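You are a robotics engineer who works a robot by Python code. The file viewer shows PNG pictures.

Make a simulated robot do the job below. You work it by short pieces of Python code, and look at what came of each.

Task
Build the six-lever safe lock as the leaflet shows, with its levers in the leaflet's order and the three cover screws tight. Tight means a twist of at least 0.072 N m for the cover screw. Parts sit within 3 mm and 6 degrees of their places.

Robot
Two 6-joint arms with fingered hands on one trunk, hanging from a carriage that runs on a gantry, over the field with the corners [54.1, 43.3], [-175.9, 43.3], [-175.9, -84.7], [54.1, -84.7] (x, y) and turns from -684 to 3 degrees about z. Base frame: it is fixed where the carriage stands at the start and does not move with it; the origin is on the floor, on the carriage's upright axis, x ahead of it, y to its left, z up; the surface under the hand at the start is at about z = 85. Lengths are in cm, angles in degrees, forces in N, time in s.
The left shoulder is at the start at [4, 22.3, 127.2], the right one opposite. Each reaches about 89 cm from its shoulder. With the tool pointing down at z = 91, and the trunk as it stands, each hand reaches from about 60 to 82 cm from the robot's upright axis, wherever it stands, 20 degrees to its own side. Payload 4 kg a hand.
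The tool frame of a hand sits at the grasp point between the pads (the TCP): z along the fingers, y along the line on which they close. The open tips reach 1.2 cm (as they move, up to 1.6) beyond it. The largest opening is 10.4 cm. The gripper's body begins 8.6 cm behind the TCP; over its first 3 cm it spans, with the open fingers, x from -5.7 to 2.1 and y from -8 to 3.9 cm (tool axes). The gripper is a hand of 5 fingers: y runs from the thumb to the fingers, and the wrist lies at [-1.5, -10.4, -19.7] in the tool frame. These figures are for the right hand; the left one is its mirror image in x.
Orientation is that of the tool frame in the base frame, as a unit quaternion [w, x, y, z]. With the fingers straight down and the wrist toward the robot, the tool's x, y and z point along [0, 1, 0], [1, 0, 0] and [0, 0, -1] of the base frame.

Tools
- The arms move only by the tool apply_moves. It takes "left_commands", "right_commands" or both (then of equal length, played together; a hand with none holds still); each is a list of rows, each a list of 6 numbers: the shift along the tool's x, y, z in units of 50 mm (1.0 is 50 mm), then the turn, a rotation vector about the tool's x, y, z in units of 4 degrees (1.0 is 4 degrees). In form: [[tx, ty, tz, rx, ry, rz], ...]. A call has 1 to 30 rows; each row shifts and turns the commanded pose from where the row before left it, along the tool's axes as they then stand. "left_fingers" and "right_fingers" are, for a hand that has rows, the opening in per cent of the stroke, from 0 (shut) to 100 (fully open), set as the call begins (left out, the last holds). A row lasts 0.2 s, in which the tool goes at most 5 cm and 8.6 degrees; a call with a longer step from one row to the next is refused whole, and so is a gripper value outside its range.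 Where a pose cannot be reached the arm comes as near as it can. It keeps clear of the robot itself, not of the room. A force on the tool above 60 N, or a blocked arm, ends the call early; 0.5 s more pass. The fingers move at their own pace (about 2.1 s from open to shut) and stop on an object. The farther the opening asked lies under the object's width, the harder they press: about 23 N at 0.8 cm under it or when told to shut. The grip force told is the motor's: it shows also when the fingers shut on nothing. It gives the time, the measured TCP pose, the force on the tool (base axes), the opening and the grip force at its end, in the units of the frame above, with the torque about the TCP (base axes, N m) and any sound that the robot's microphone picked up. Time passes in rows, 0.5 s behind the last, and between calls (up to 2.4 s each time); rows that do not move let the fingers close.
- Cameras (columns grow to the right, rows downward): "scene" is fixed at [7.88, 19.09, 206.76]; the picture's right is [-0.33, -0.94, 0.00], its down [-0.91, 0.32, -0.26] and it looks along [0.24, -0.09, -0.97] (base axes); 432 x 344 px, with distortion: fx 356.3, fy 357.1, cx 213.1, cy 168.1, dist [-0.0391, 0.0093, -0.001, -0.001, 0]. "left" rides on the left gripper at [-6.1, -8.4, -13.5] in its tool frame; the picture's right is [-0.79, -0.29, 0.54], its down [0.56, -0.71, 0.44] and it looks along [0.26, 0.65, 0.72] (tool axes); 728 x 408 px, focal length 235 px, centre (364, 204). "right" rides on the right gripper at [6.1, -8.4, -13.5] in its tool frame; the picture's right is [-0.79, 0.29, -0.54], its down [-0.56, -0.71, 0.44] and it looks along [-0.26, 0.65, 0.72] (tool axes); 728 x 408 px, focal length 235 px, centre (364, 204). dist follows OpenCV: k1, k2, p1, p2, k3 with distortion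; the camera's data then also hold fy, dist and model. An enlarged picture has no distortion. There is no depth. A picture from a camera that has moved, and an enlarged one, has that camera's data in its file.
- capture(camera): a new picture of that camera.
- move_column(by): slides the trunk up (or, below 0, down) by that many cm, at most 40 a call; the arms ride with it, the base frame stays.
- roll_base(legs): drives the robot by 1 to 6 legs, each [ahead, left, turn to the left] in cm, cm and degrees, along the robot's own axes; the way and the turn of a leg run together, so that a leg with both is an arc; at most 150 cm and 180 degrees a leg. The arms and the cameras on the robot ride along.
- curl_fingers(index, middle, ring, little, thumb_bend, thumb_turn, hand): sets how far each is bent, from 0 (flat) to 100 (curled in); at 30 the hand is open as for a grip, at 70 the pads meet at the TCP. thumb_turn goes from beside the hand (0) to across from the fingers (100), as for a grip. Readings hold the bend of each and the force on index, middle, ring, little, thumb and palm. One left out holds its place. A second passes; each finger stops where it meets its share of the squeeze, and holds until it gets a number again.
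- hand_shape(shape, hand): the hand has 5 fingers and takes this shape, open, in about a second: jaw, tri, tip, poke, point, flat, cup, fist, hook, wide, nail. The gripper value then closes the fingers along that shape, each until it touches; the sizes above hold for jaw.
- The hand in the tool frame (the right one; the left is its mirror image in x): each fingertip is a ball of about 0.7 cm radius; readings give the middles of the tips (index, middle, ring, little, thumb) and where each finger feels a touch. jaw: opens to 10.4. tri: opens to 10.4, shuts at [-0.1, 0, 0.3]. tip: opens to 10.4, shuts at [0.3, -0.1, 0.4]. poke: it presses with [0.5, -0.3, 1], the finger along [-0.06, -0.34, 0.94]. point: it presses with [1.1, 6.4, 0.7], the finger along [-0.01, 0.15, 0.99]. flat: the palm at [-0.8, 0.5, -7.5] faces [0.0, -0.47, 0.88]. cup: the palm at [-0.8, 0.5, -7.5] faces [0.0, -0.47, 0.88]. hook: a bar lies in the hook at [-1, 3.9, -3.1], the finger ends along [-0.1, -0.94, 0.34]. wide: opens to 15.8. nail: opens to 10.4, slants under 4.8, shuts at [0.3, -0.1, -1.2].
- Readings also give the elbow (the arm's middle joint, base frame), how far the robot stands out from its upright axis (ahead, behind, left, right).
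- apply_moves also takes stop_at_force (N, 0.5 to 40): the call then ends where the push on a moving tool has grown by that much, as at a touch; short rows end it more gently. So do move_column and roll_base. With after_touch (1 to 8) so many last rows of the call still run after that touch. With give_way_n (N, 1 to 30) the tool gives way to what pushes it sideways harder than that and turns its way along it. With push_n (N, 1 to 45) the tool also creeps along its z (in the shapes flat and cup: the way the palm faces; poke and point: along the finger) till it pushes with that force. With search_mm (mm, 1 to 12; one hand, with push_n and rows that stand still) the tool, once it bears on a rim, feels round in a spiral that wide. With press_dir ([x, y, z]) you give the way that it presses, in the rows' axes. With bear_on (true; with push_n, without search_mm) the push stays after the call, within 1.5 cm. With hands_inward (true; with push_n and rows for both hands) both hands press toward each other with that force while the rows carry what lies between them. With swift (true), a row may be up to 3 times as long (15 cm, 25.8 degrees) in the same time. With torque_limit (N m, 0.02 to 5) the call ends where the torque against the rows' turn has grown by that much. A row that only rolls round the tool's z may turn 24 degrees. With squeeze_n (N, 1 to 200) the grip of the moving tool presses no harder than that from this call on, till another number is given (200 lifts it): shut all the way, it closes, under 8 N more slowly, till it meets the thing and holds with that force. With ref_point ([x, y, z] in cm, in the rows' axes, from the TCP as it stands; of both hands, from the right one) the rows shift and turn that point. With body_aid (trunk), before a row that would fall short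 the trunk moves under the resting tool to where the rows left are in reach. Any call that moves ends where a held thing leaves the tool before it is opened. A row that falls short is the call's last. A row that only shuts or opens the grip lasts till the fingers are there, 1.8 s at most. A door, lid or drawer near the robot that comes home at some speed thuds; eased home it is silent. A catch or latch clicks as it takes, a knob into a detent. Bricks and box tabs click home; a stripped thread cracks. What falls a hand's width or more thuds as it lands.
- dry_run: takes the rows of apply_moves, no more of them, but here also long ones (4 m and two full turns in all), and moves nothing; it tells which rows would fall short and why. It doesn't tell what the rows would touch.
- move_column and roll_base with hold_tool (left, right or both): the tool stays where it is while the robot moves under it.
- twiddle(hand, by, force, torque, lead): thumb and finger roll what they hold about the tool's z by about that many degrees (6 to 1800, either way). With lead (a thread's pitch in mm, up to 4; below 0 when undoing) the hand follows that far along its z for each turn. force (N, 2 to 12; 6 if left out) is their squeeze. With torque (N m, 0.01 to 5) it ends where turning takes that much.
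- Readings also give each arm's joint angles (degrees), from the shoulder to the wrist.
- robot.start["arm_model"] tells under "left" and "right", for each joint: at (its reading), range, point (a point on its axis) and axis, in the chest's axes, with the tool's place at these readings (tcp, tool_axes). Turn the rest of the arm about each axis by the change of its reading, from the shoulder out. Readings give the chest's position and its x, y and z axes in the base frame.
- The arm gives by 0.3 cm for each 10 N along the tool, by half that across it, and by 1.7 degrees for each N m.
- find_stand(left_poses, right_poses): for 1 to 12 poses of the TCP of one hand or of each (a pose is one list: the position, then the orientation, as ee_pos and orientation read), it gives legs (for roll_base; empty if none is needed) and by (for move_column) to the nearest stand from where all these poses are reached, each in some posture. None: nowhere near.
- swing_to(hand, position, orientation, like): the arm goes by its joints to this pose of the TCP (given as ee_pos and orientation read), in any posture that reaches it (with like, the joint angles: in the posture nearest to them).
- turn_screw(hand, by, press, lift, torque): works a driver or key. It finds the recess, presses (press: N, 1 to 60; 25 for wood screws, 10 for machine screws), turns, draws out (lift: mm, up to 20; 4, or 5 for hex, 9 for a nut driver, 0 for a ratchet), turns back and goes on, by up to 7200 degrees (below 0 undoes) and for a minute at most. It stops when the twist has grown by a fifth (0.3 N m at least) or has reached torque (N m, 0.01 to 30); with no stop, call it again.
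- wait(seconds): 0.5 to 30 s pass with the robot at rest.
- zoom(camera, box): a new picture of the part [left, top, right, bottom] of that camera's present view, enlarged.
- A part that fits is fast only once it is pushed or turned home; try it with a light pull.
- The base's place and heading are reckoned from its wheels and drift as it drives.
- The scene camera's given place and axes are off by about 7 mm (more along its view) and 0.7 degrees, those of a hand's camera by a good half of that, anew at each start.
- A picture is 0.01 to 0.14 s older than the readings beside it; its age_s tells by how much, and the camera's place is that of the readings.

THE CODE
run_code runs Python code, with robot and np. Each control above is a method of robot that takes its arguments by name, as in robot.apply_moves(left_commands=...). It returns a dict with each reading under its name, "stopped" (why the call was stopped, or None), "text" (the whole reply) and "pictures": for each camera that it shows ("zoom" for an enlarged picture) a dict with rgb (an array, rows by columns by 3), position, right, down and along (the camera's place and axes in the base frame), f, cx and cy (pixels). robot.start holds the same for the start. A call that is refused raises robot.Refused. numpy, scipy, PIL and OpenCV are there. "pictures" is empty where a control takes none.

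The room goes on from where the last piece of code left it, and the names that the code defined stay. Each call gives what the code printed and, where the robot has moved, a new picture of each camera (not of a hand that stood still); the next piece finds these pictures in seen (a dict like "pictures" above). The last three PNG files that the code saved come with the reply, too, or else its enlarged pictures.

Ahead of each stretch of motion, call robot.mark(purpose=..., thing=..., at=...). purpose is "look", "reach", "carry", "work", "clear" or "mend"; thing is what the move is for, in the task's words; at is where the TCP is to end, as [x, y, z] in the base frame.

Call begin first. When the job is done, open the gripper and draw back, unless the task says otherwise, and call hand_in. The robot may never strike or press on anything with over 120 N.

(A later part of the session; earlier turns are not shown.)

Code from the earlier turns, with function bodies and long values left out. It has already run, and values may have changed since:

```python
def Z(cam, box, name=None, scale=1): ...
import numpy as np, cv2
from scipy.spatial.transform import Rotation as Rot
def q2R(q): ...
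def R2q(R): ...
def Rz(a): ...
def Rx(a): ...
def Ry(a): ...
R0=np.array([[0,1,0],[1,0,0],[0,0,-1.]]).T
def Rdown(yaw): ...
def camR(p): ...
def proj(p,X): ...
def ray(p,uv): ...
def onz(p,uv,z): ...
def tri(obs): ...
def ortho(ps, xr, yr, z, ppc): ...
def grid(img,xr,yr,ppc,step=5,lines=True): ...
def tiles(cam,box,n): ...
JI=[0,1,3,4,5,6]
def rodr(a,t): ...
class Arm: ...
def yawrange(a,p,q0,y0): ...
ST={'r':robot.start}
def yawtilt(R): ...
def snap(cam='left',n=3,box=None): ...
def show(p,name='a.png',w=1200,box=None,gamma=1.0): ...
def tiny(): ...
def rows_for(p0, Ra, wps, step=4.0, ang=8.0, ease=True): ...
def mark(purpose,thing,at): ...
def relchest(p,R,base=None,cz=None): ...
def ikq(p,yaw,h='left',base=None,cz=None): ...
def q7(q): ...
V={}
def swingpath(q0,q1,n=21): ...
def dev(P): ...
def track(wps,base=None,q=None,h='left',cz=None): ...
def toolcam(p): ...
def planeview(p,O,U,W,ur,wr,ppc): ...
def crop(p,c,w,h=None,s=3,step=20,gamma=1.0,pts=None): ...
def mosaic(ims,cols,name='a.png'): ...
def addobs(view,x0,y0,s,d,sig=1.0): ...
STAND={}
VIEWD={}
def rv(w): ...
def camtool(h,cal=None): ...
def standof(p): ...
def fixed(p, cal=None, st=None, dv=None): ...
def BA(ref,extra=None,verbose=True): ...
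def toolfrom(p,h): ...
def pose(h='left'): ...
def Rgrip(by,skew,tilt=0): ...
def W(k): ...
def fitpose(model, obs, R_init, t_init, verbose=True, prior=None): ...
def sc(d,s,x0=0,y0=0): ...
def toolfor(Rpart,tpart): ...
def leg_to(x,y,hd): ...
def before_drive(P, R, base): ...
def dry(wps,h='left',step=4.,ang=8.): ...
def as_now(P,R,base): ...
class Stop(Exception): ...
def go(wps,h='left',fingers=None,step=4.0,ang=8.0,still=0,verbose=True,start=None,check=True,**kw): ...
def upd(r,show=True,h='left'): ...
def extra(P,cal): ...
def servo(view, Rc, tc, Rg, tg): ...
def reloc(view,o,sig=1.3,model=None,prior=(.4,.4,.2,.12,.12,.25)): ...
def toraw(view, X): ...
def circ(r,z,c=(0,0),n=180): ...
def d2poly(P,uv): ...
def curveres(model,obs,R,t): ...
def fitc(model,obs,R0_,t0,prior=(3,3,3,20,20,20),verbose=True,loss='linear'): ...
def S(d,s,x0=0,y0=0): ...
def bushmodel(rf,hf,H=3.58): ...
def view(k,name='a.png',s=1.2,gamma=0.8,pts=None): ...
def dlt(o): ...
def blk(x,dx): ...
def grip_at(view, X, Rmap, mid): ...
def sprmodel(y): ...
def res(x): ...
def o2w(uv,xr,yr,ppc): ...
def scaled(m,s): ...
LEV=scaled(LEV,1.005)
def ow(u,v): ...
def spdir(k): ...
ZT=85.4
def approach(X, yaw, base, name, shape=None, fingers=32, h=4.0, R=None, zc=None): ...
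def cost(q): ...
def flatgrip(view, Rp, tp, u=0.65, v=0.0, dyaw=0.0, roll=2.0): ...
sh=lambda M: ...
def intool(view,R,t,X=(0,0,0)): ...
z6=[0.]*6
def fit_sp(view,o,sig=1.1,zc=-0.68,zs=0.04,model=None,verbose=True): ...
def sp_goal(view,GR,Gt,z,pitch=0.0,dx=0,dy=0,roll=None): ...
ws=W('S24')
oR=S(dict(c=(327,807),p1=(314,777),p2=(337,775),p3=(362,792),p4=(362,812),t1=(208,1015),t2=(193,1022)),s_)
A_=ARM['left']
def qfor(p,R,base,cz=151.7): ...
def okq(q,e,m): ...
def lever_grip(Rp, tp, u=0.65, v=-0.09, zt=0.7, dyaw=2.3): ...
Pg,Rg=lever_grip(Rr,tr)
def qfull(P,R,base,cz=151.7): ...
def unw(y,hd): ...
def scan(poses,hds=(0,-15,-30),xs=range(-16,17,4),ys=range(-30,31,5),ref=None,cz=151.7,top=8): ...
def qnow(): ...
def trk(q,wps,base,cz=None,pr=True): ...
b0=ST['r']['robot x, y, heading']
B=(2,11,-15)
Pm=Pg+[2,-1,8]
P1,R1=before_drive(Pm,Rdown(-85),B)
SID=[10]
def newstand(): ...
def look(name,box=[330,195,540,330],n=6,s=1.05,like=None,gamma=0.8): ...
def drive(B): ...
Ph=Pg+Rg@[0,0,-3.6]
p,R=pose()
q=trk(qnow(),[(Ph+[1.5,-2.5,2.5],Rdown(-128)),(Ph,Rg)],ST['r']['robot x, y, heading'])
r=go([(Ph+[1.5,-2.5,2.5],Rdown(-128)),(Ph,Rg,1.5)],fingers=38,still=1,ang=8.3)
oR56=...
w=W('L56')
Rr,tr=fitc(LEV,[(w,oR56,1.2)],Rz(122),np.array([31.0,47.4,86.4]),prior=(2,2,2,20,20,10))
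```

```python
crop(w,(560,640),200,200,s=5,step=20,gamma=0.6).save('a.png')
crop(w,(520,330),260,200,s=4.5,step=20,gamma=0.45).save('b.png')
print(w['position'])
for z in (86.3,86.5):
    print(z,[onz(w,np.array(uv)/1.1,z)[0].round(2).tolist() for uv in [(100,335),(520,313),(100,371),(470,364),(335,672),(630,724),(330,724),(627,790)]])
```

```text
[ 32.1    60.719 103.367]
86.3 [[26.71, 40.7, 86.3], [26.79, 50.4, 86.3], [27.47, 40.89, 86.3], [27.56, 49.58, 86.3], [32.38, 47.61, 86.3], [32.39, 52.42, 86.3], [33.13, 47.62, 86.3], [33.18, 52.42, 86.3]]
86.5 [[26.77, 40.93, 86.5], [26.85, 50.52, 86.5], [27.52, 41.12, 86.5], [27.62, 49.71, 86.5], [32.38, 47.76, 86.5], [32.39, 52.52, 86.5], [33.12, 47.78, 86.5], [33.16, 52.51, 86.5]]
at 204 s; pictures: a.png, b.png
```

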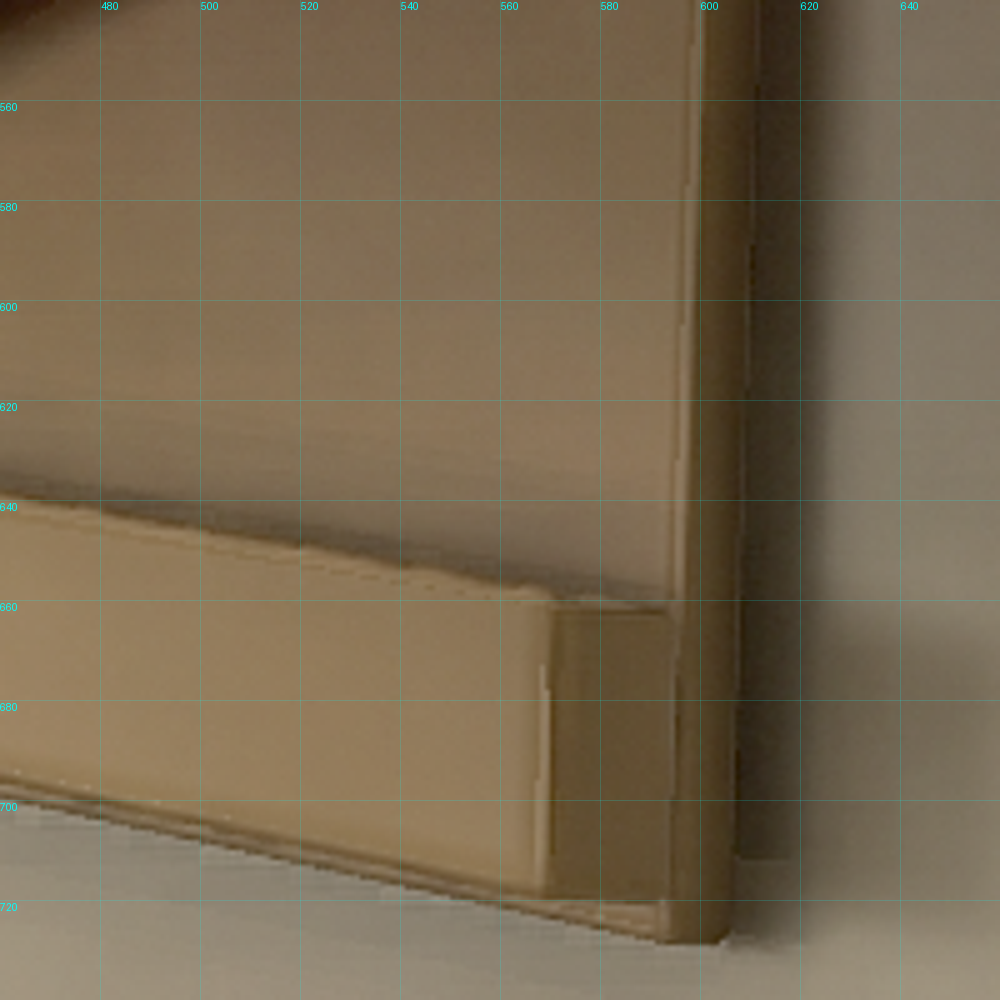

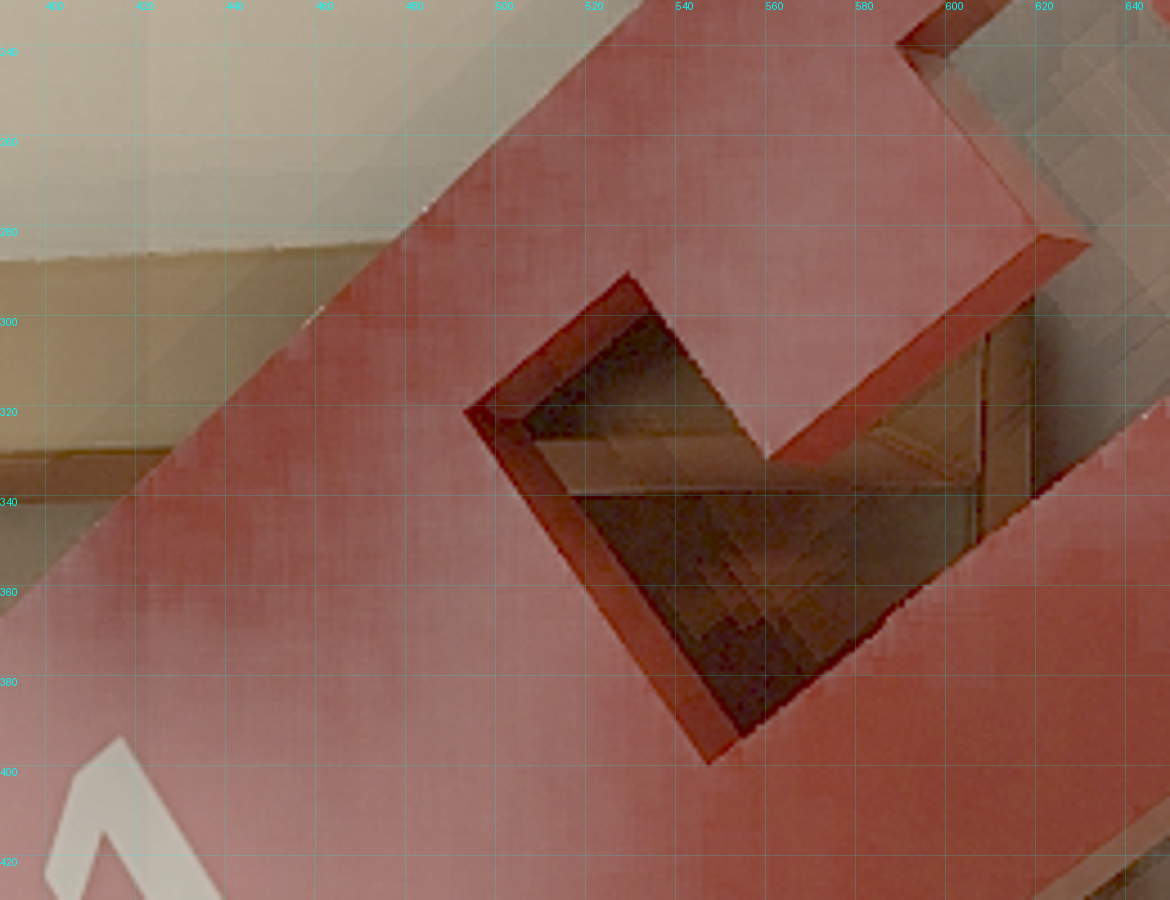

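```python
def onplane(w,uv,R,t,z=0.39):
    d=ray(w,uv); d=np.atleast_2d(d); n=R[:,2]; P0=R@[0,0,z]+t
    k=((P0-w['position'])@n)/(d@n); X=w['position']+d*k[:,None]; return ((X-t)@R).round(2)
print(onplane(w,np.array([(925,243),(795,385),(655,490),(543,353),(606,437),(757,320),(690,231)])/1.1,Rr,tr))
Pg,Rg=lever_grip(Rr,tr,u=5.8,v=-0.22,zt=0.93); Pg,Rg=grip_at('L56',Pg,Rg,[0,0,0]); print(Pg,yawtilt(Rg))
b=ST['r']['robot x, y, heading']
q=trk(qnow(),[(Pg+Rg@[0,0,-2],Rg),(Pg,Rg),(Pg+[0,0,4],Rg)],b)
LB=(-3,-20,-15)
Rl=Rz(-90); tl=np.array([45.5,9.0,ZT])
P2,R2=lever_grip(Rl,tl,u=5.8,v=-0.22,zt=0.93); print(P2,qfull(P2,R2,LB)[:3])
P3,R3=lever_grip(Rl,tl,zt=1.165); print(qfull(P3,R3,LB)[:3])
for LB in [(-3,-20,-15),(-3,-23,-15),(-5,-22,-15),(0,-24,-15)]:
    print(LB,qfull([33.8,3.5,89],Rdown(2),LB)[:3],qfull([33.8,0.4,92],Rdown(7),LB)[:3])
```

```text
[[ 9.19 -1.28  0.39]
 [ 6.91 -1.68  0.39]
 [ 4.58 -1.68  0.39]
 [ 4.4   0.75  0.39]
 [ 4.45 -0.74  0.39]
 [ 7.07 -0.77  0.39]
 [ 7.14  0.7   0.39]]
[27.669 52.889 87.409] [-141.375   -9.703   -6.563]
q [ -16.   41.   80.   72. -105. -134.] margin 10 J2min 35 err 0.00 ymax 58 maxstep 8
[45.28  3.2  86.33] (array([ -9.029,   6.585,  79.591,  -9.617, -35.859,  26.436]), 0.0016992283598699985, 29.584617053362194)
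(array([-10.614,  13.378,  79.9  ,  -1.733, -34.519,  25.029]), 0.0018275216031904424, 36.3779273469766)
(-3, -20, -15) (array([-28.595,   4.176,  98.997, -14.219, -36.08 ,  29.092]), 0.0010739176993487698, 27.175779322010413) (array([-28.377,  -2.95 , 104.711, -21.401, -42.783,  31.204]), 0.0005382645716977508, 20.049925878858147)
(-3, -23, -15) (array([-29.999,   9.401,  98.802, -10.901, -34.739,  31.325]), 0.0013271041879875608, 32.4010662553635) (array([-29.876,   2.842, 105.213, -17.701, -42.341,  33.777]), 0.0005435121643665387, 25.841618526690947)
(-5, -22, -15) (array([-26.515,   8.307,  97.359, -10.455, -36.578,  29.536]), 0.0011747482986725819, 31.307481570432536) (array([-26.281,   1.829, 103.459, -17.651, -43.974,  32.415]), 0.0005200070397815065, 24.828820571572155)
(0, -24, -15) (array([-34.923,  10.2  , 100.452, -12.683, -31.799,  34.229]), 0.0017090881838342875, 31.076611681446117) (array([-34.996,   3.471, 107.26 , -18.769, -39.569,  35.886]), 0.0006294609213407334, 26.47124861460656)
at 204 s; pictures: none, as the robot has not moved
```

```python
RED=dict(LEV); RED.update(t3=np.array([9.19,-1.28,.39]),b2=np.array([6.85,-1.68,.39]),b1=np.array([4.58,-1.68,.39]),g1=np.array([7.1,-.77,.39]),g2=np.array([7.14,.71,.39]),g3=np.array([4.42,-.75,.39]),g4=np.array([4.39,.74,.39]))
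Pg,Rg=lever_grip(Rr,tr,u=5.8,v=-0.12,zt=0.93); Pg,Rg=grip_at('L56',Pg,Rg,[0,0,0])
mark('reach','red lever',Pg)
r=go([(Pg+Rg@[0,0,-2.2],Rg,1.5),(Pg+Rg@[0,0,-1.2],Rg,0.6)],fingers=43,ang=6,still=1)
print(r['left_fingertips'])
look('L57',box=[300,170,530,340],n=5,s=1.1,gamma=0.6)
```

```text
t=205.1 stop=None pos=[27.86, 52.68, 88.7] ypr=[-141.3   -9.6   -6.6] F=[0.7, 1.1, 0.6] open=4.37 grip=0.0
  | stops so far: 1
[[-0.83, 2.9, 0.42], [1.04, 3.01, 0.43], [2.59, -0.74, -5.51], [4.23, -1.03, -6.21], [0.02, -3.03, 0.29]]
at 205 s; pictures: scene, left, a.png
```

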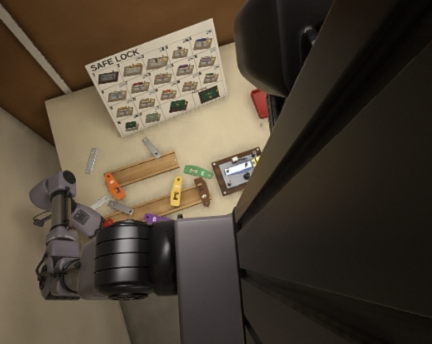

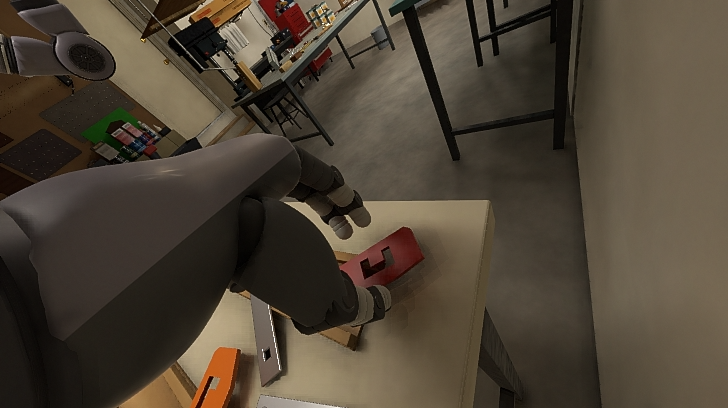

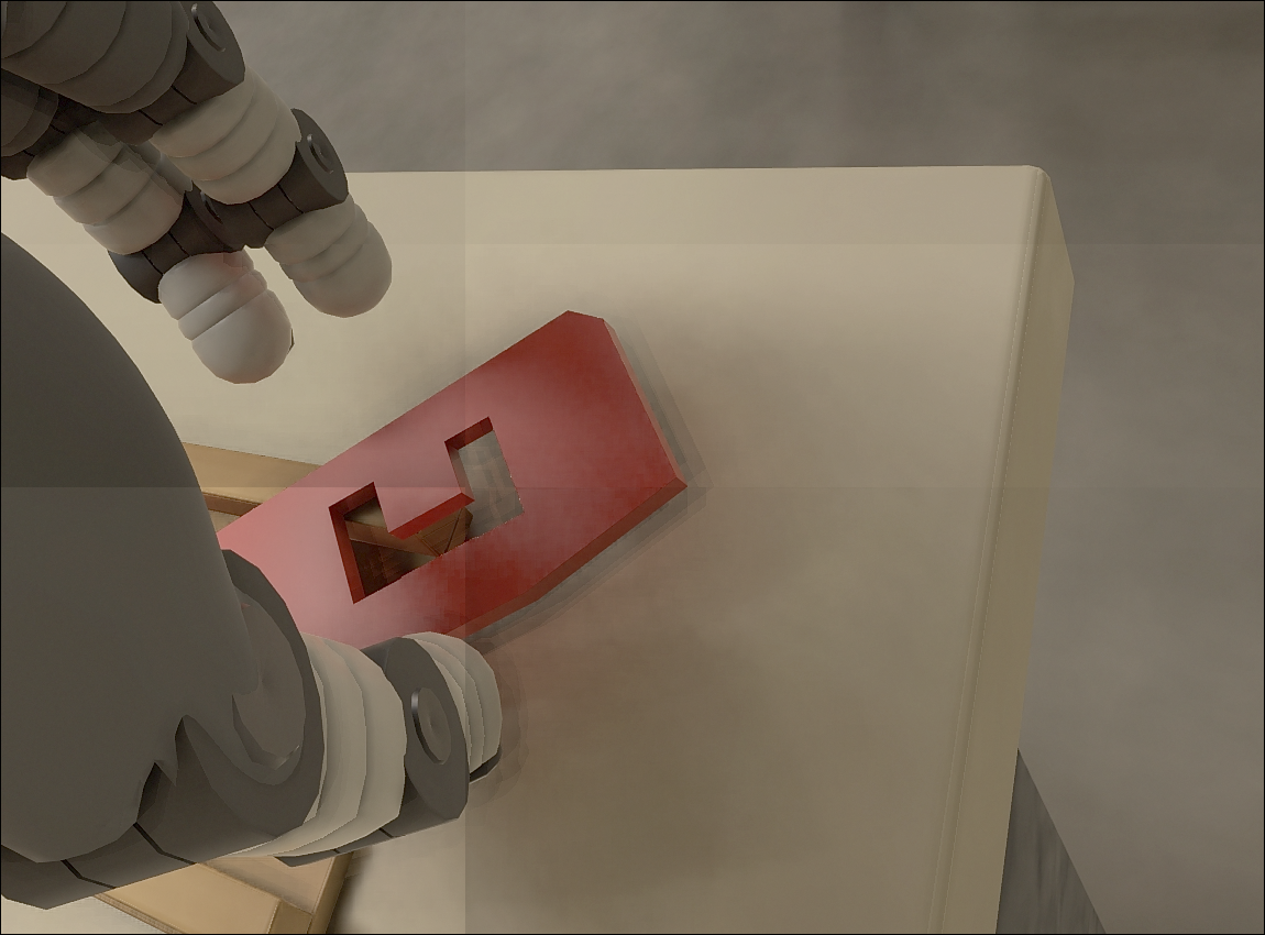

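```python
o=S(dict(t1=(568,311),t2=(603,319),t3=(676,476),g4=(329,508),g3=(354,603),g2=(490,417),g1=(524,513),edge=[(220,532),(400,418)]),1.1)
R_,t_=fitc(RED,[(W('L57'),o,1.2)],Rr,tr,prior=(.3,.3,.3,1,1,1))
print(intool('L57',R_,t_,[5.8,-0.12,0])[0])
Pg,Rg=lever_grip(R_,t_,u=5.8,v=-0.12,zt=0.9); Pg,Rg=grip_at('L57',Pg,Rg,[0,0,0]); print(Pg,yawtilt(Rg))
```

```text
t [30.659 48.047 85.919] ypr [125.444  -5.992   8.916] rms 0.93 max 1.8 sd [0.03 0.03 0.05 0.49 0.52 0.34]
[-0.022 -0.086  2.293]
[27.576 52.822 87.39 ] [-141.305   -8.617   -6.417]
at 205 s; pictures: none, as the robot has not moved
```

```python
r=go([(Pg,Rg,0.5)],stop_at_force=3)
r=upd(robot.apply_moves(left_commands=[z6]*3,left_fingers=0,squeeze_n=14)); print(r['left_fingertips'],r['left_finger forces'])
look('L58',box=[300,170,530,340],n=5,s=1.1,gamma=0.6)
```

```text
t=206.1 stop=None pos=[27.61, 52.87, 87.27] ypr=[-141.3   -8.5   -6.8] F=[-0.2, -0.1, -0.2] open=4.37 grip=0.1
  | stops so far: 1
t=208.2 stop=None pos=[27.62, 52.84, 87.37] ypr=[-141.4   -8.3   -6.7] F=[0.13, 0.0, 0.35] open=1.44 grip=13.9
  | left_touch: [[-0.6, 0.73, 0.77], [1.22, 0.95, 0.86], -, -, [0.53, -0.73, 0.9]]
  | stops so far: 1
[[-0.55, 0.82, 0.19], [1.04, 1.25, 0.27], [2.71, -0.55, -6.31], [4.29, -0.9, -6.89], [-0.09, -0.71, -0.02]] [0.8, 3.6, 0.0, 0.0, 4.1, 0.0]
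at 208 s; pictures: scene, left, a.png
```

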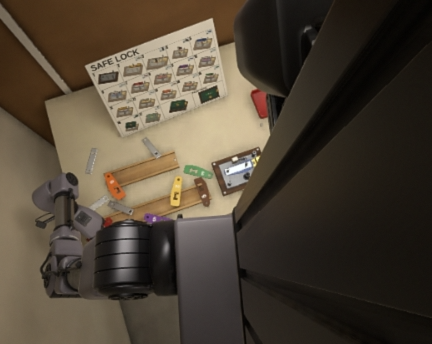

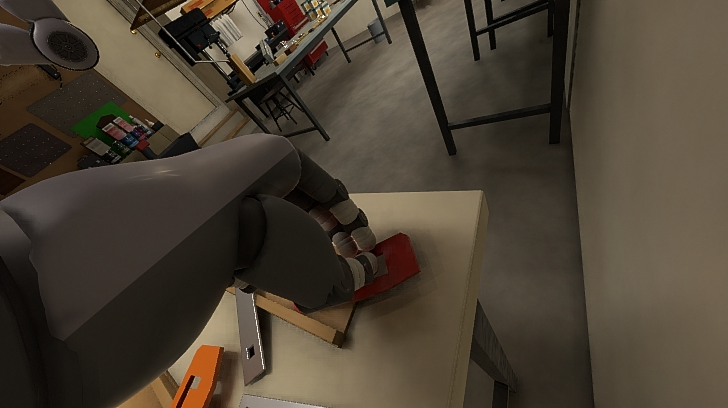

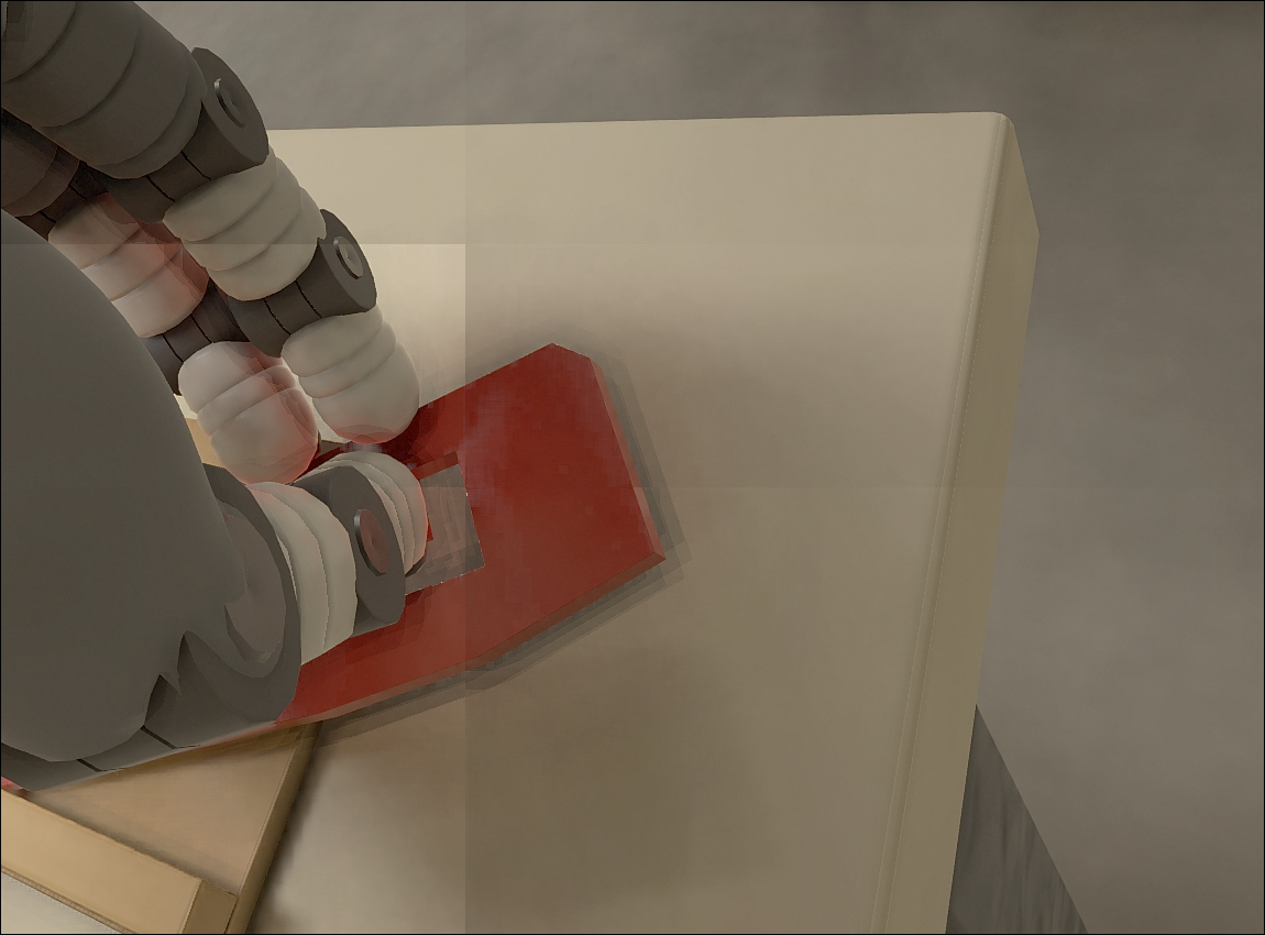

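```python
o=S(dict(t1=(552,343),t2=(589,358),t3=(656,549),g2=(457,450),g1=(484,566),edge=[(430,403),(500,369)]),1.1)
R_,t_=fitc(RED,[(W('L58'),o,1.2)],Rr,tr,prior=(2,2,1,6,6,15))
print(intool('L58',R_,t_,[5.8,-0.12,0])[0])
p,R=pose(); mark('mend','red lever',p)
r=go([(p+R@[0,0,-0.9],R,0.45),(p+R@[0,-0.7,-1.3],R,0.4)],fingers=46,still=2)
look('L59',box=[300,170,530,340],n=5,s=1.1,gamma=0.6)
```

```text
t [30.775 48.05  85.652] ypr [119.136  -4.161  13.877] rms 0.59 max 1.5 sd [0.08 0.06 0.14 1.1  1.05 0.5 ]
[ 0.253 -0.719  1.184]
t=209.8 stop=None pos=[28.35, 53.19, 88.48] ypr=[-141.3   -8.5   -6.8] F=[0.05, -0.17, -0.32] open=4.72 grip=0.1
  | stops so far: 1
at 210 s; pictures: scene, left, a.png
```

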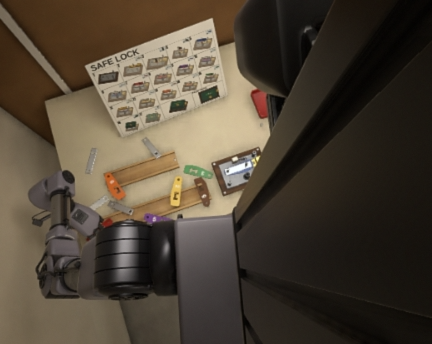

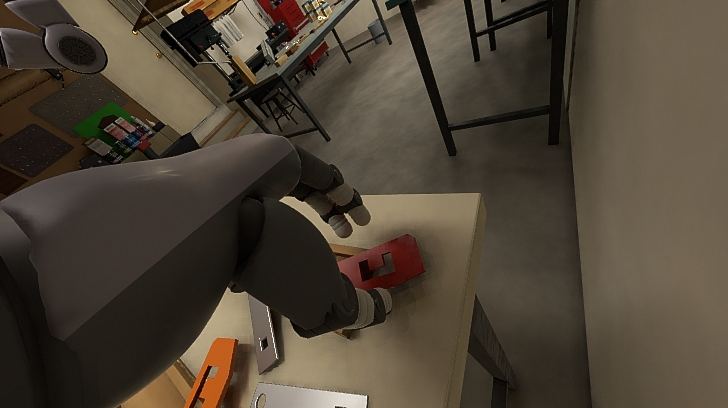

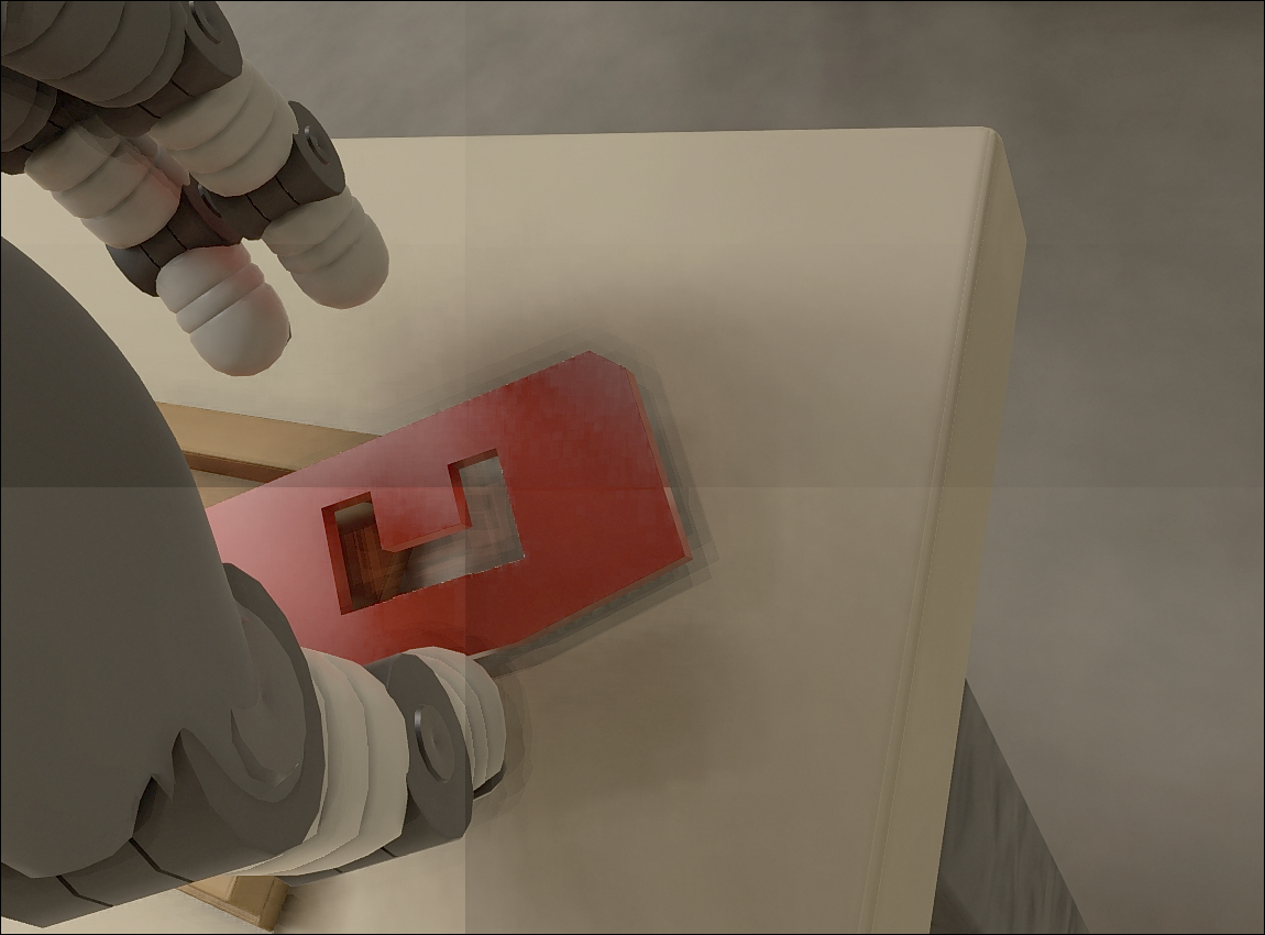

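```python
o=S(dict(t1=(589,351),t2=(626,370),t3=(685,555),g4=(321,509),g3=(341,614),g2=(497,449),g1=(525,558),edge=[(210,507),(400,429)]),1.1)
R_,t_=fitc(RED,[(W('L59'),o,1.2)],R_,t_,prior=(2,2,1,6,6,15))
for X in [(5.8,-1.68,0),(5.8,1.45,0),(9.2,-1.3,0),(9,1.5,0),(-.6,-1.19,0),(-1.2,.6,0),(4.58,-1.68,0),(4.77,1.4,0)]: print(X,(R_@X+t_).round(2))
print(intool('L59',R_,t_,[5.8,-0.12,0])[0])
```

```text
t [30.845 48.056 86.148] ypr [117.371  -0.756  18.117] rms 1.11 max 2.7 sd [0.04 0.03 0.06 0.86 0.9  0.42]
(5.8, -1.68, 0) [29.59 53.95 85.7 ]
(5.8, 1.45, 0) [26.96 52.57 86.68]
(9.2, -1.3, 0) [27.71 56.8  85.87]
(9, 1.5, 0) [25.44 55.39 86.73]
(-0.6, -1.19, 0) [32.12 48.05 85.77]
(-1.2, 0.6, 0) [30.89 46.73 86.32]
(4.58, -1.68, 0) [30.15 52.86 85.69]
(4.77, 1.4, 0) [27.47 51.67 86.65]
[ 0.182 -0.269  2.317]
at 210 s; pictures: none, as the robot has not moved
```

```python
Rr,tr=R_,t_
e=Rot.from_matrix(Rr).as_euler('ZYX',degrees=True)
Rm=Rz(e[0])@Ry(e[1])@Rx(16)@Rz(92.3)@R0
X=Rr@[7.4,-0.04,0.195]+tr
Pg,Rg=grip_at('L59',X,Rm,[0,-0.05,0.42]); print(Pg,yawtilt(Rg))
w=W('L59'); 
Pm=X-Rm@[0,-0.05,0.42]
for k,tp_ in dict(i=[-0.83,2.9,0.42],m=[1.04,3.0,0.43],t=[0,-3.03,0.29],ic=[-.8,2.25,.4],mc=[1.04,2.25,.4],tc=[0,-2.3,.3]).items(): print(k,(Pm+Rm@tp_).round(2))
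b=ST['r']['robot x, y, heading']
q=trk(qnow(),[(Pg+Rg@[0,0,-1.3],Rg),(Pg,Rg),(Pg+[0,0,2],Rg),(Pg+[0,0,5],Rdown(-140))],b)
```

```text
[27.596 54.695 86.836] [-150.02   -15.954   -1.445]
i [24.67 53.97 87.25]
m [25.5  52.3  87.22]
t [30.05 56.12 85.72]
ic [25.23 54.26 87.09]
mc [26.13 52.66 87.04]
tc [29.44 55.77 85.92]
q [ -29.   50.   90.   79.  -85. -134.] margin 4 J2min 33 err 0.00 ymax 61 maxstep 12
at 210 s; pictures: none, as the robot has not moved
```

```python
Rm=Rz(e[0])@Ry(e[1])@Rx(14)@Rz(92.3)@R0
Pg,Rg=grip_at('L59',X,Rm,[0,-0.2,0.42]); print(Pg,yawtilt(Rg))
mark('reach','red lever',Pg)
r=go([(Pg+Rg@[0,0,-1.4],Rg,0.9)],fingers=38,ang=4)
r=go([(Pg+Rg@[0,0,0.3],Rg,0.35)],stop_at_force=3)
print(r['left_fingertips'],r['left_finger forces'])
look('L60',box=[300,170,530,340],n=5,s=1.1,gamma=0.6)
```

```text
[27.456 54.616 86.874] [-150.071  -13.956   -1.352]
t=211.0 stop=None pos=[27.8, 54.74, 88.19] ypr=[-149.8  -13.8   -1.5] F=[-0.1, 0.0, 0.2] open=3.97 grip=0.1
  | stops so far: 1
t=212.7 stop=stopped in row 5 (left hand): the force on the tool changed by as much as was asked; the commanded pose now lies on the row's line, as far along as the tool got pos=[27.46, 54.6, 86.85] ypr=[-149.7  -13.6   -1.6] F=[0.2, 0.0, 4.1] open=3.85 grip=0.0
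  | left_touch: [-, -, -, -, [-0.34, -2.93, 1.2]]
  | stops so far: 1
  | stopped in row 5 (left hand): the force on the tool changed by as much as was asked; the commanded pose now lies on the row's line, as far along as the tool got
[[-0.88, 2.59, 0.48], [1.01, 2.73, 0.38], [2.61, -0.71, -5.45], [4.21, -1.03, -6.16], [0.01, -2.71, 0.22]] [0.0, 0.1, 0.0, 0.1, 3.4, 0.0]
at 213 s; pictures: scene, left, a.png
```

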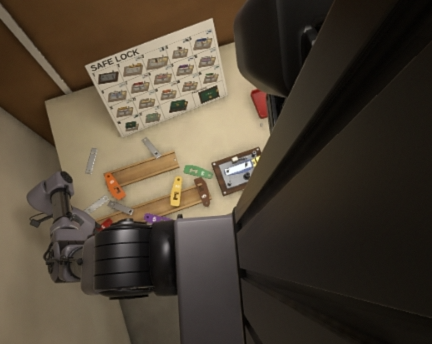

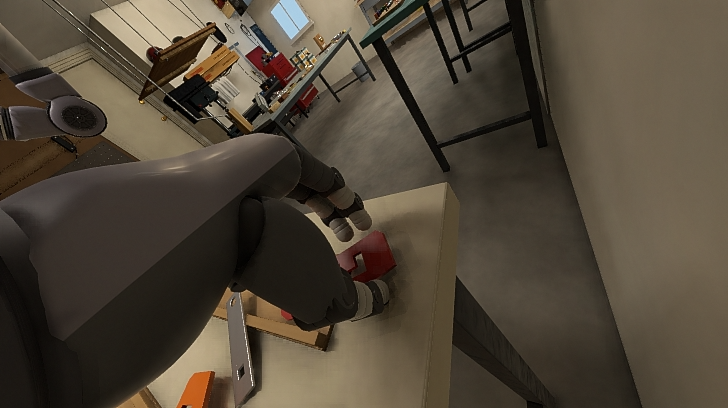

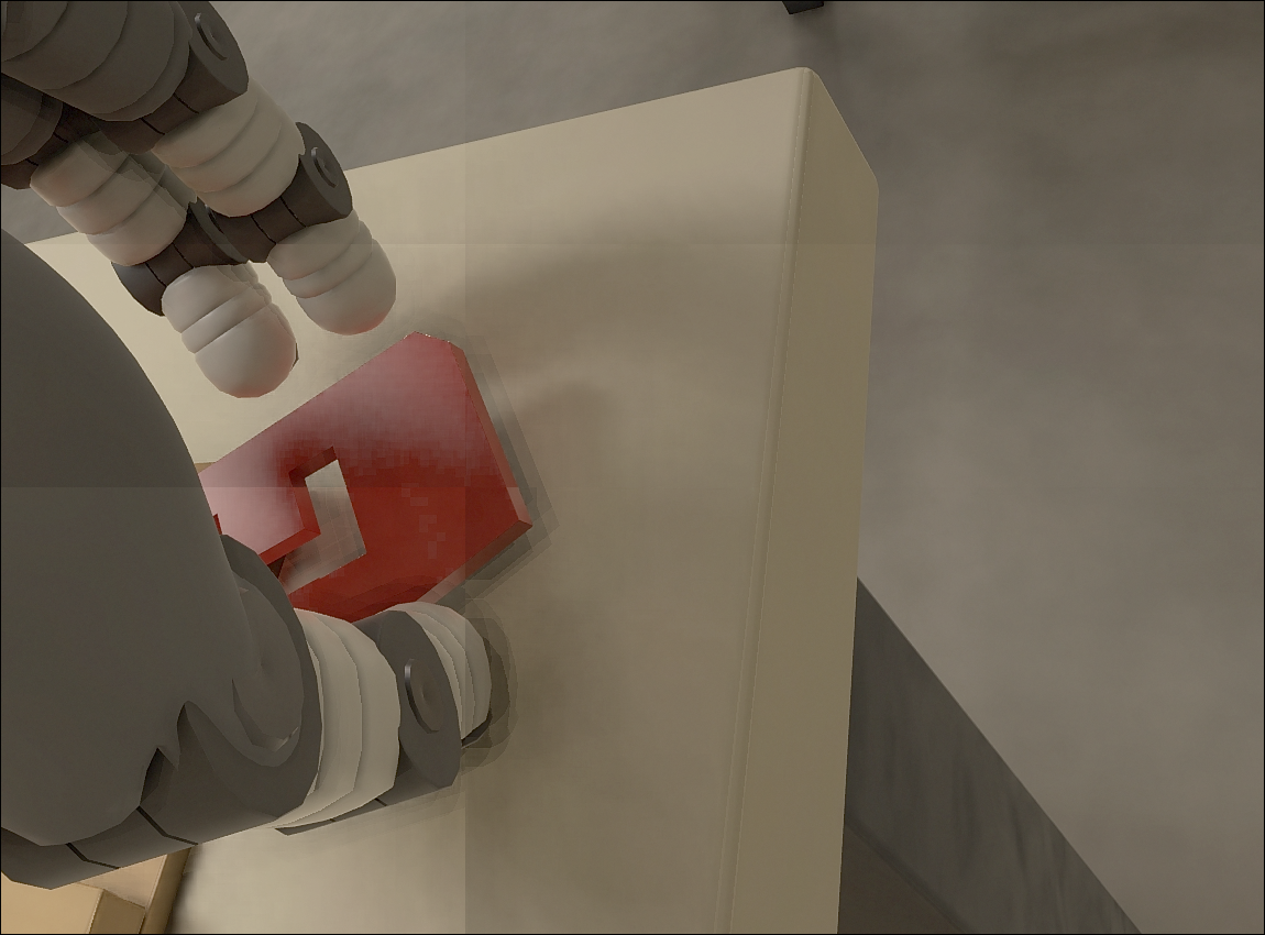

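```python
o=S(dict(t1=(414,331),t2=(450,344),t3=(519,517),g2=(333,446),g1=(367,553),edge=[(202,471),(300,405)]),1.1)
R_,t_=fitc(RED,[(W('L60'),o,1.2)],Rr,tr,prior=(.2,.2,.2,1,1,1))
for X_ in [(7.4,-1.58,0),(7.4,-1.58,.39),(7.4,1.5,0),(7.4,1.5,.39)]: print(X_,intool('L60',R_,t_,X_)[0])
```

```text
t [30.706 48.072 85.972] ypr [117.07   -1.178  19.036] rms 0.78 max 1.6 sd [0.06 0.06 0.08 0.55 0.62 0.42]
(7.4, -1.58, 0) [ 0.05  -1.643  0.868]
(7.4, -1.58, 0.39) [ 0.055 -1.678  0.479]
(7.4, 1.5, 0) [-0.097  1.421  0.589]
(7.4, 1.5, 0.39) [-0.092  1.386  0.2  ]
at 213 s; pictures: none, as the robot has not moved
```

```python
r=upd(robot.apply_moves(left_commands=[z6]*3,left_fingers=15,squeeze_n=7)); print(r['left_fingertips'],r['left_finger forces'])
look('L61',box=[300,170,530,340],n=5,s=1.1,gamma=0.6)
```

```text
t=214.2 stop=None pos=[27.43, 54.56, 86.82] ypr=[-149.7  -13.9   -1.6] F=[-0.12, 0.21, 1.29] open=2.18 grip=7.0
  | left_touch: [[-0.73, 1.25, 0.58], [0.97, 1.29, 0.44], -, -, [0.54, -1.78, 1.11]]
  | stops so far: 1
[[-0.7, 1.78, 0.39], [0.96, 1.81, 0.38], [2.62, -0.67, -6.32], [4.19, -0.87, -6.81], [0.05, -1.68, 0.34]] [2.4, 2.7, 0.0, 0.0, 5.2, 0.0]
at 214 s; pictures: scene, left, a.png
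```

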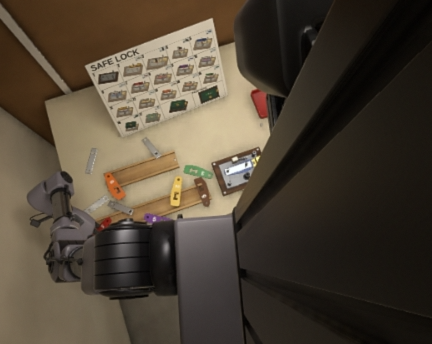

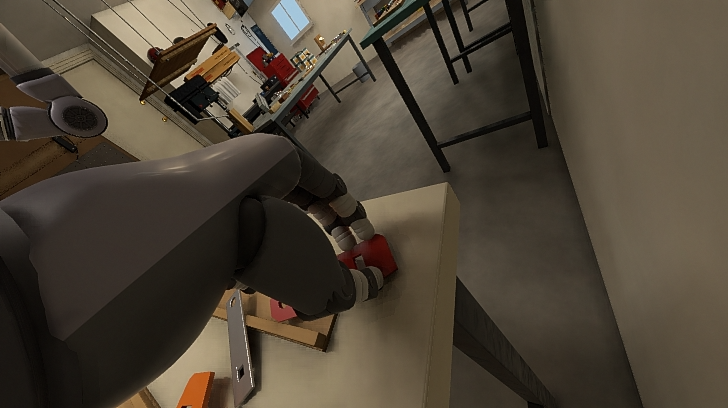

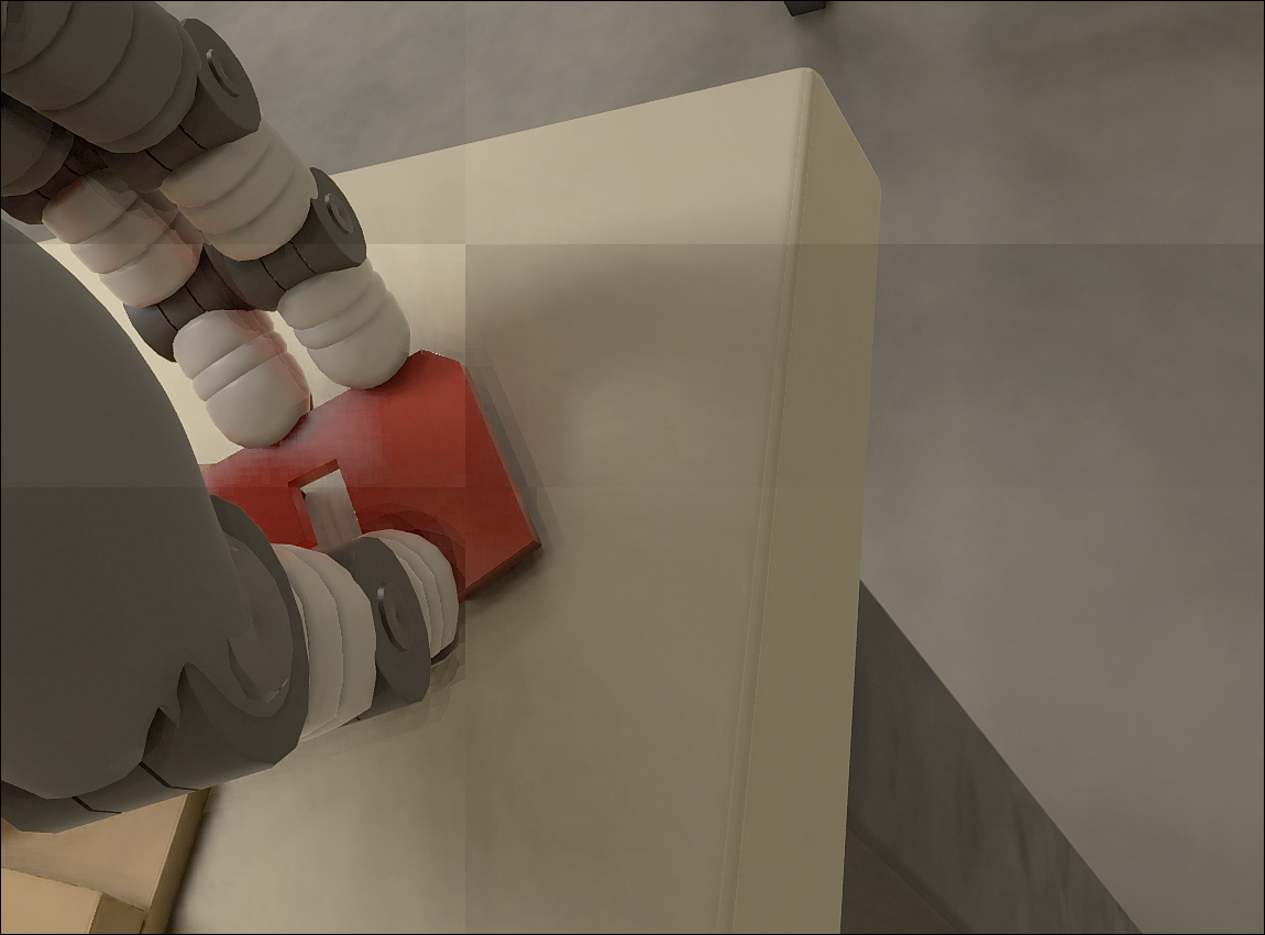

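```python
p,R=pose(); mark('carry','red lever',[45.3,1.6,86.5])
r=go([(p+[0,0,0.3],R,0.15),(p+[0,0,2.2],R,0.7)],fingers=0,squeeze_n=12,still=1); print(r['left_fingertips'],r['left_finger forces'])
look('L62',box=[250,190,480,360],n=5,s=1.1,gamma=0.6)
```

```text
t=215.7 stop=None pos=[27.47, 54.39, 89.04] ypr=[-149.8  -14.    -1.4] F=[-0.5, 0.8, -0.5] open=1.81 grip=12.1
  | left_touch: [-, [0.74, 1.8, 1.25], -, -, [0.55, -1.36, 1.01]]
  | stops so far: 1
[[-0.67, 0.9, 0.15], [0.96, 2.05, 0.54], [2.71, -0.54, -6.61], [4.25, -0.69, -7.13], [0.0, -1.17, 0.14]] [0.1, 6.2, 0.0, 0.0, 7.2, 0.0]
at 216 s; pictures: scene, left, a.png
```

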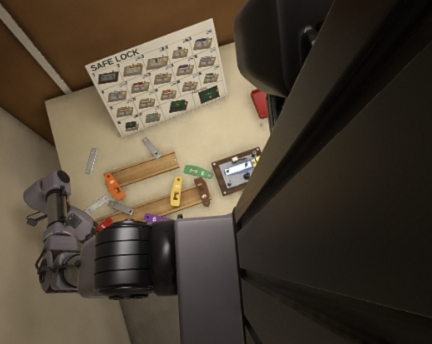

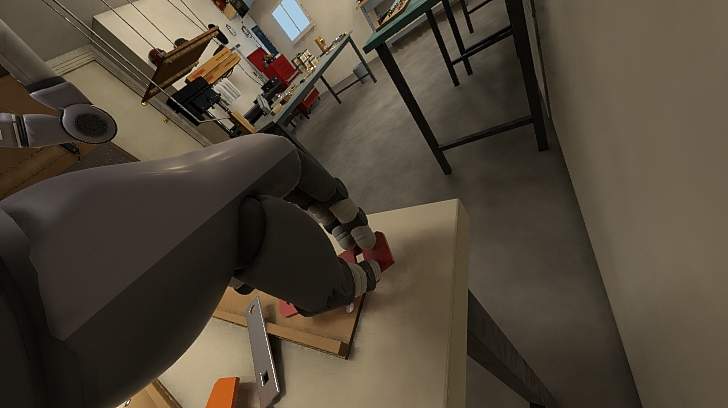

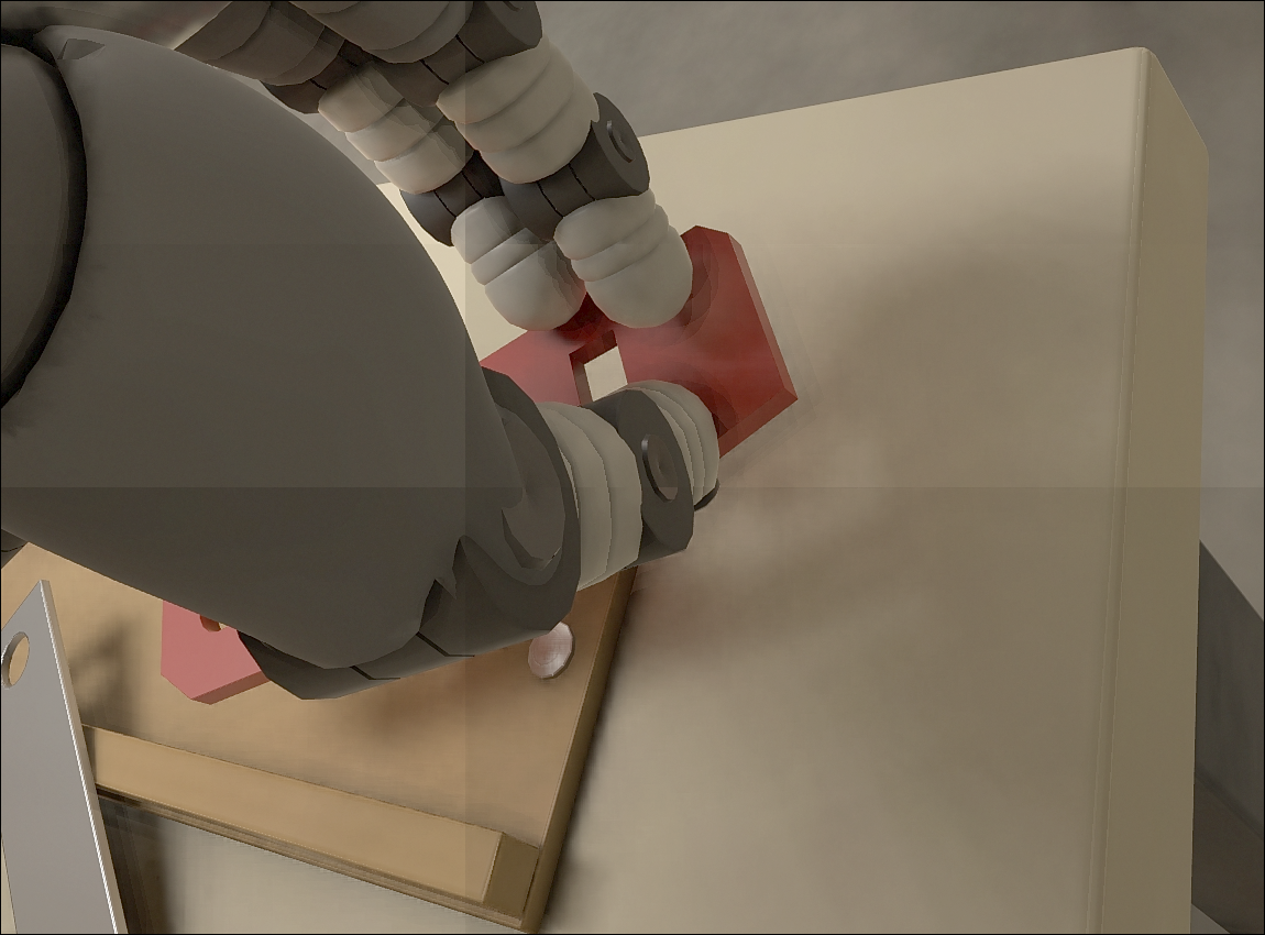

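```python
o=S(dict(t1=(694,226),t2=(727,234),t3=(783,386),p2=(161,673),p1=(193,698),g2=(613,329),edge=[(483,363),(520,337)]),1.1)
R_,t_=fitc(RED,[(W('L62'),o,1.2)],Rr,tr+[0,0,2],prior=(2,2,2,20,20,20))
Gt,GR=intool('L62',R_,t_); print(Gt,Rot.from_matrix(R0@GR).as_euler('ZYX',degrees=True))
for X_ in [(7.4,-1.58,0),(7.4,-1.58,.39),(6.5,1.47,0),(6.5,1.47,.39),(8.2,0.3,.39)]: print(X_,intool('L62',R_,t_,X_)[0])
for X_ in [(-.6,-1.19,0),(-.6,1.19,0),(9.2,-1.3,0),(9,1.5,0)]: print(X_,(R_@X_+t_).round(2))
```

```text
t [30.636 47.466 88.149] ypr [119.408   1.932   9.004] rms 0.92 max 2.0 sd [0.01 0.04 0.03 0.6  0.49 0.4 ]
[7.603 0.467 0.896] [-91.076   2.905  -5.015]
(7.4, -1.58, 0) [ 0.236 -1.246  1.133]
(7.4, -1.58, 0.39) [ 0.216 -1.212  0.745]
(6.5, 1.47, 0) [1.091 1.809 1.354]
(6.5, 1.47, 0.39) [1.071 1.843 0.966]
(8.2, 0.3, 0.39) [-0.61   0.645  0.95 ]
(-0.6, -1.19, 0) [31.96 47.52 87.98]
(-0.6, 1.19, 0) [29.9  46.37 88.36]
(9.2, -1.3, 0) [27.24 56.1  87.64]
(9, 1.5, 0) [24.92 54.58 88.08]
at 216 s; pictures: none, as the robot has not moved
```

```python
LB=(-3,-23,-15)
Rl=Rz(-90); tl=np.array([45.0,8.5,ZT])
Rt=Rl@GR.T; Pt=tl-Rt@Gt; print(Pt,yawtilt(Rt))
Pb,Rb=before_drive(Pt+[0,0,4.2],Rt,LB); print(Pb)
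p,R=pose(); b=ST['r']['robot x, y, heading']
Rm1=Rz(-75)@Rt
wps=[(p+[0.5,-0.5,1.6],Rz(8)@R,1.0),((p+Pb)/2+[0,0,1.3],Rm1,2.5),(Pb,Rb,2.5)]
q=trk(qnow(),wps,b)
mark('carry','red lever',Pt)
r=go(wps,ang=7.5); print(r['left_fingertips'],r['left_finger forces'])
if r['left_finger forces'][4]>3:
    r=drive(LB); print(r['left_fingertips'],r['left_finger forces'])
look('L63',box=[250,190,480,360],n=5,s=1.1,gamma=0.6)
```

```text
[44.565  0.945 86.648] [ 1.078 -4.959 -2.999]
[49.642 35.331 90.848]
q [-16.  10.  92.  -5. -36.  26.] margin 9 J2min 10 err 0.00 ymax 62 maxstep 12
t=221.0 stop=stopped in row 23 (left hand): the held thing left the tool; the commanded pose is now the measured one pos=[49.52, 35.57, 90.98] ypr=[ 0.6 -4.9 -3.5] F=[-0.2, -0.4, 0.0] open=0.43 grip=0.0
  | stops so far: 1
  | stopped in row 23 (left hand): the held thing left the tool; the commanded pose is now the measured one
[[-0.62, 1.09, 0.41], [0.92, 0.89, 0.31], [2.61, -0.85, -5.64], [4.22, -0.92, -6.27], [-0.01, -0.89, 0.29]] [0.1, 0.1, 0.0, 0.1, 0.0, 0.0]
at 221 s; pictures: scene, left, a.png
```

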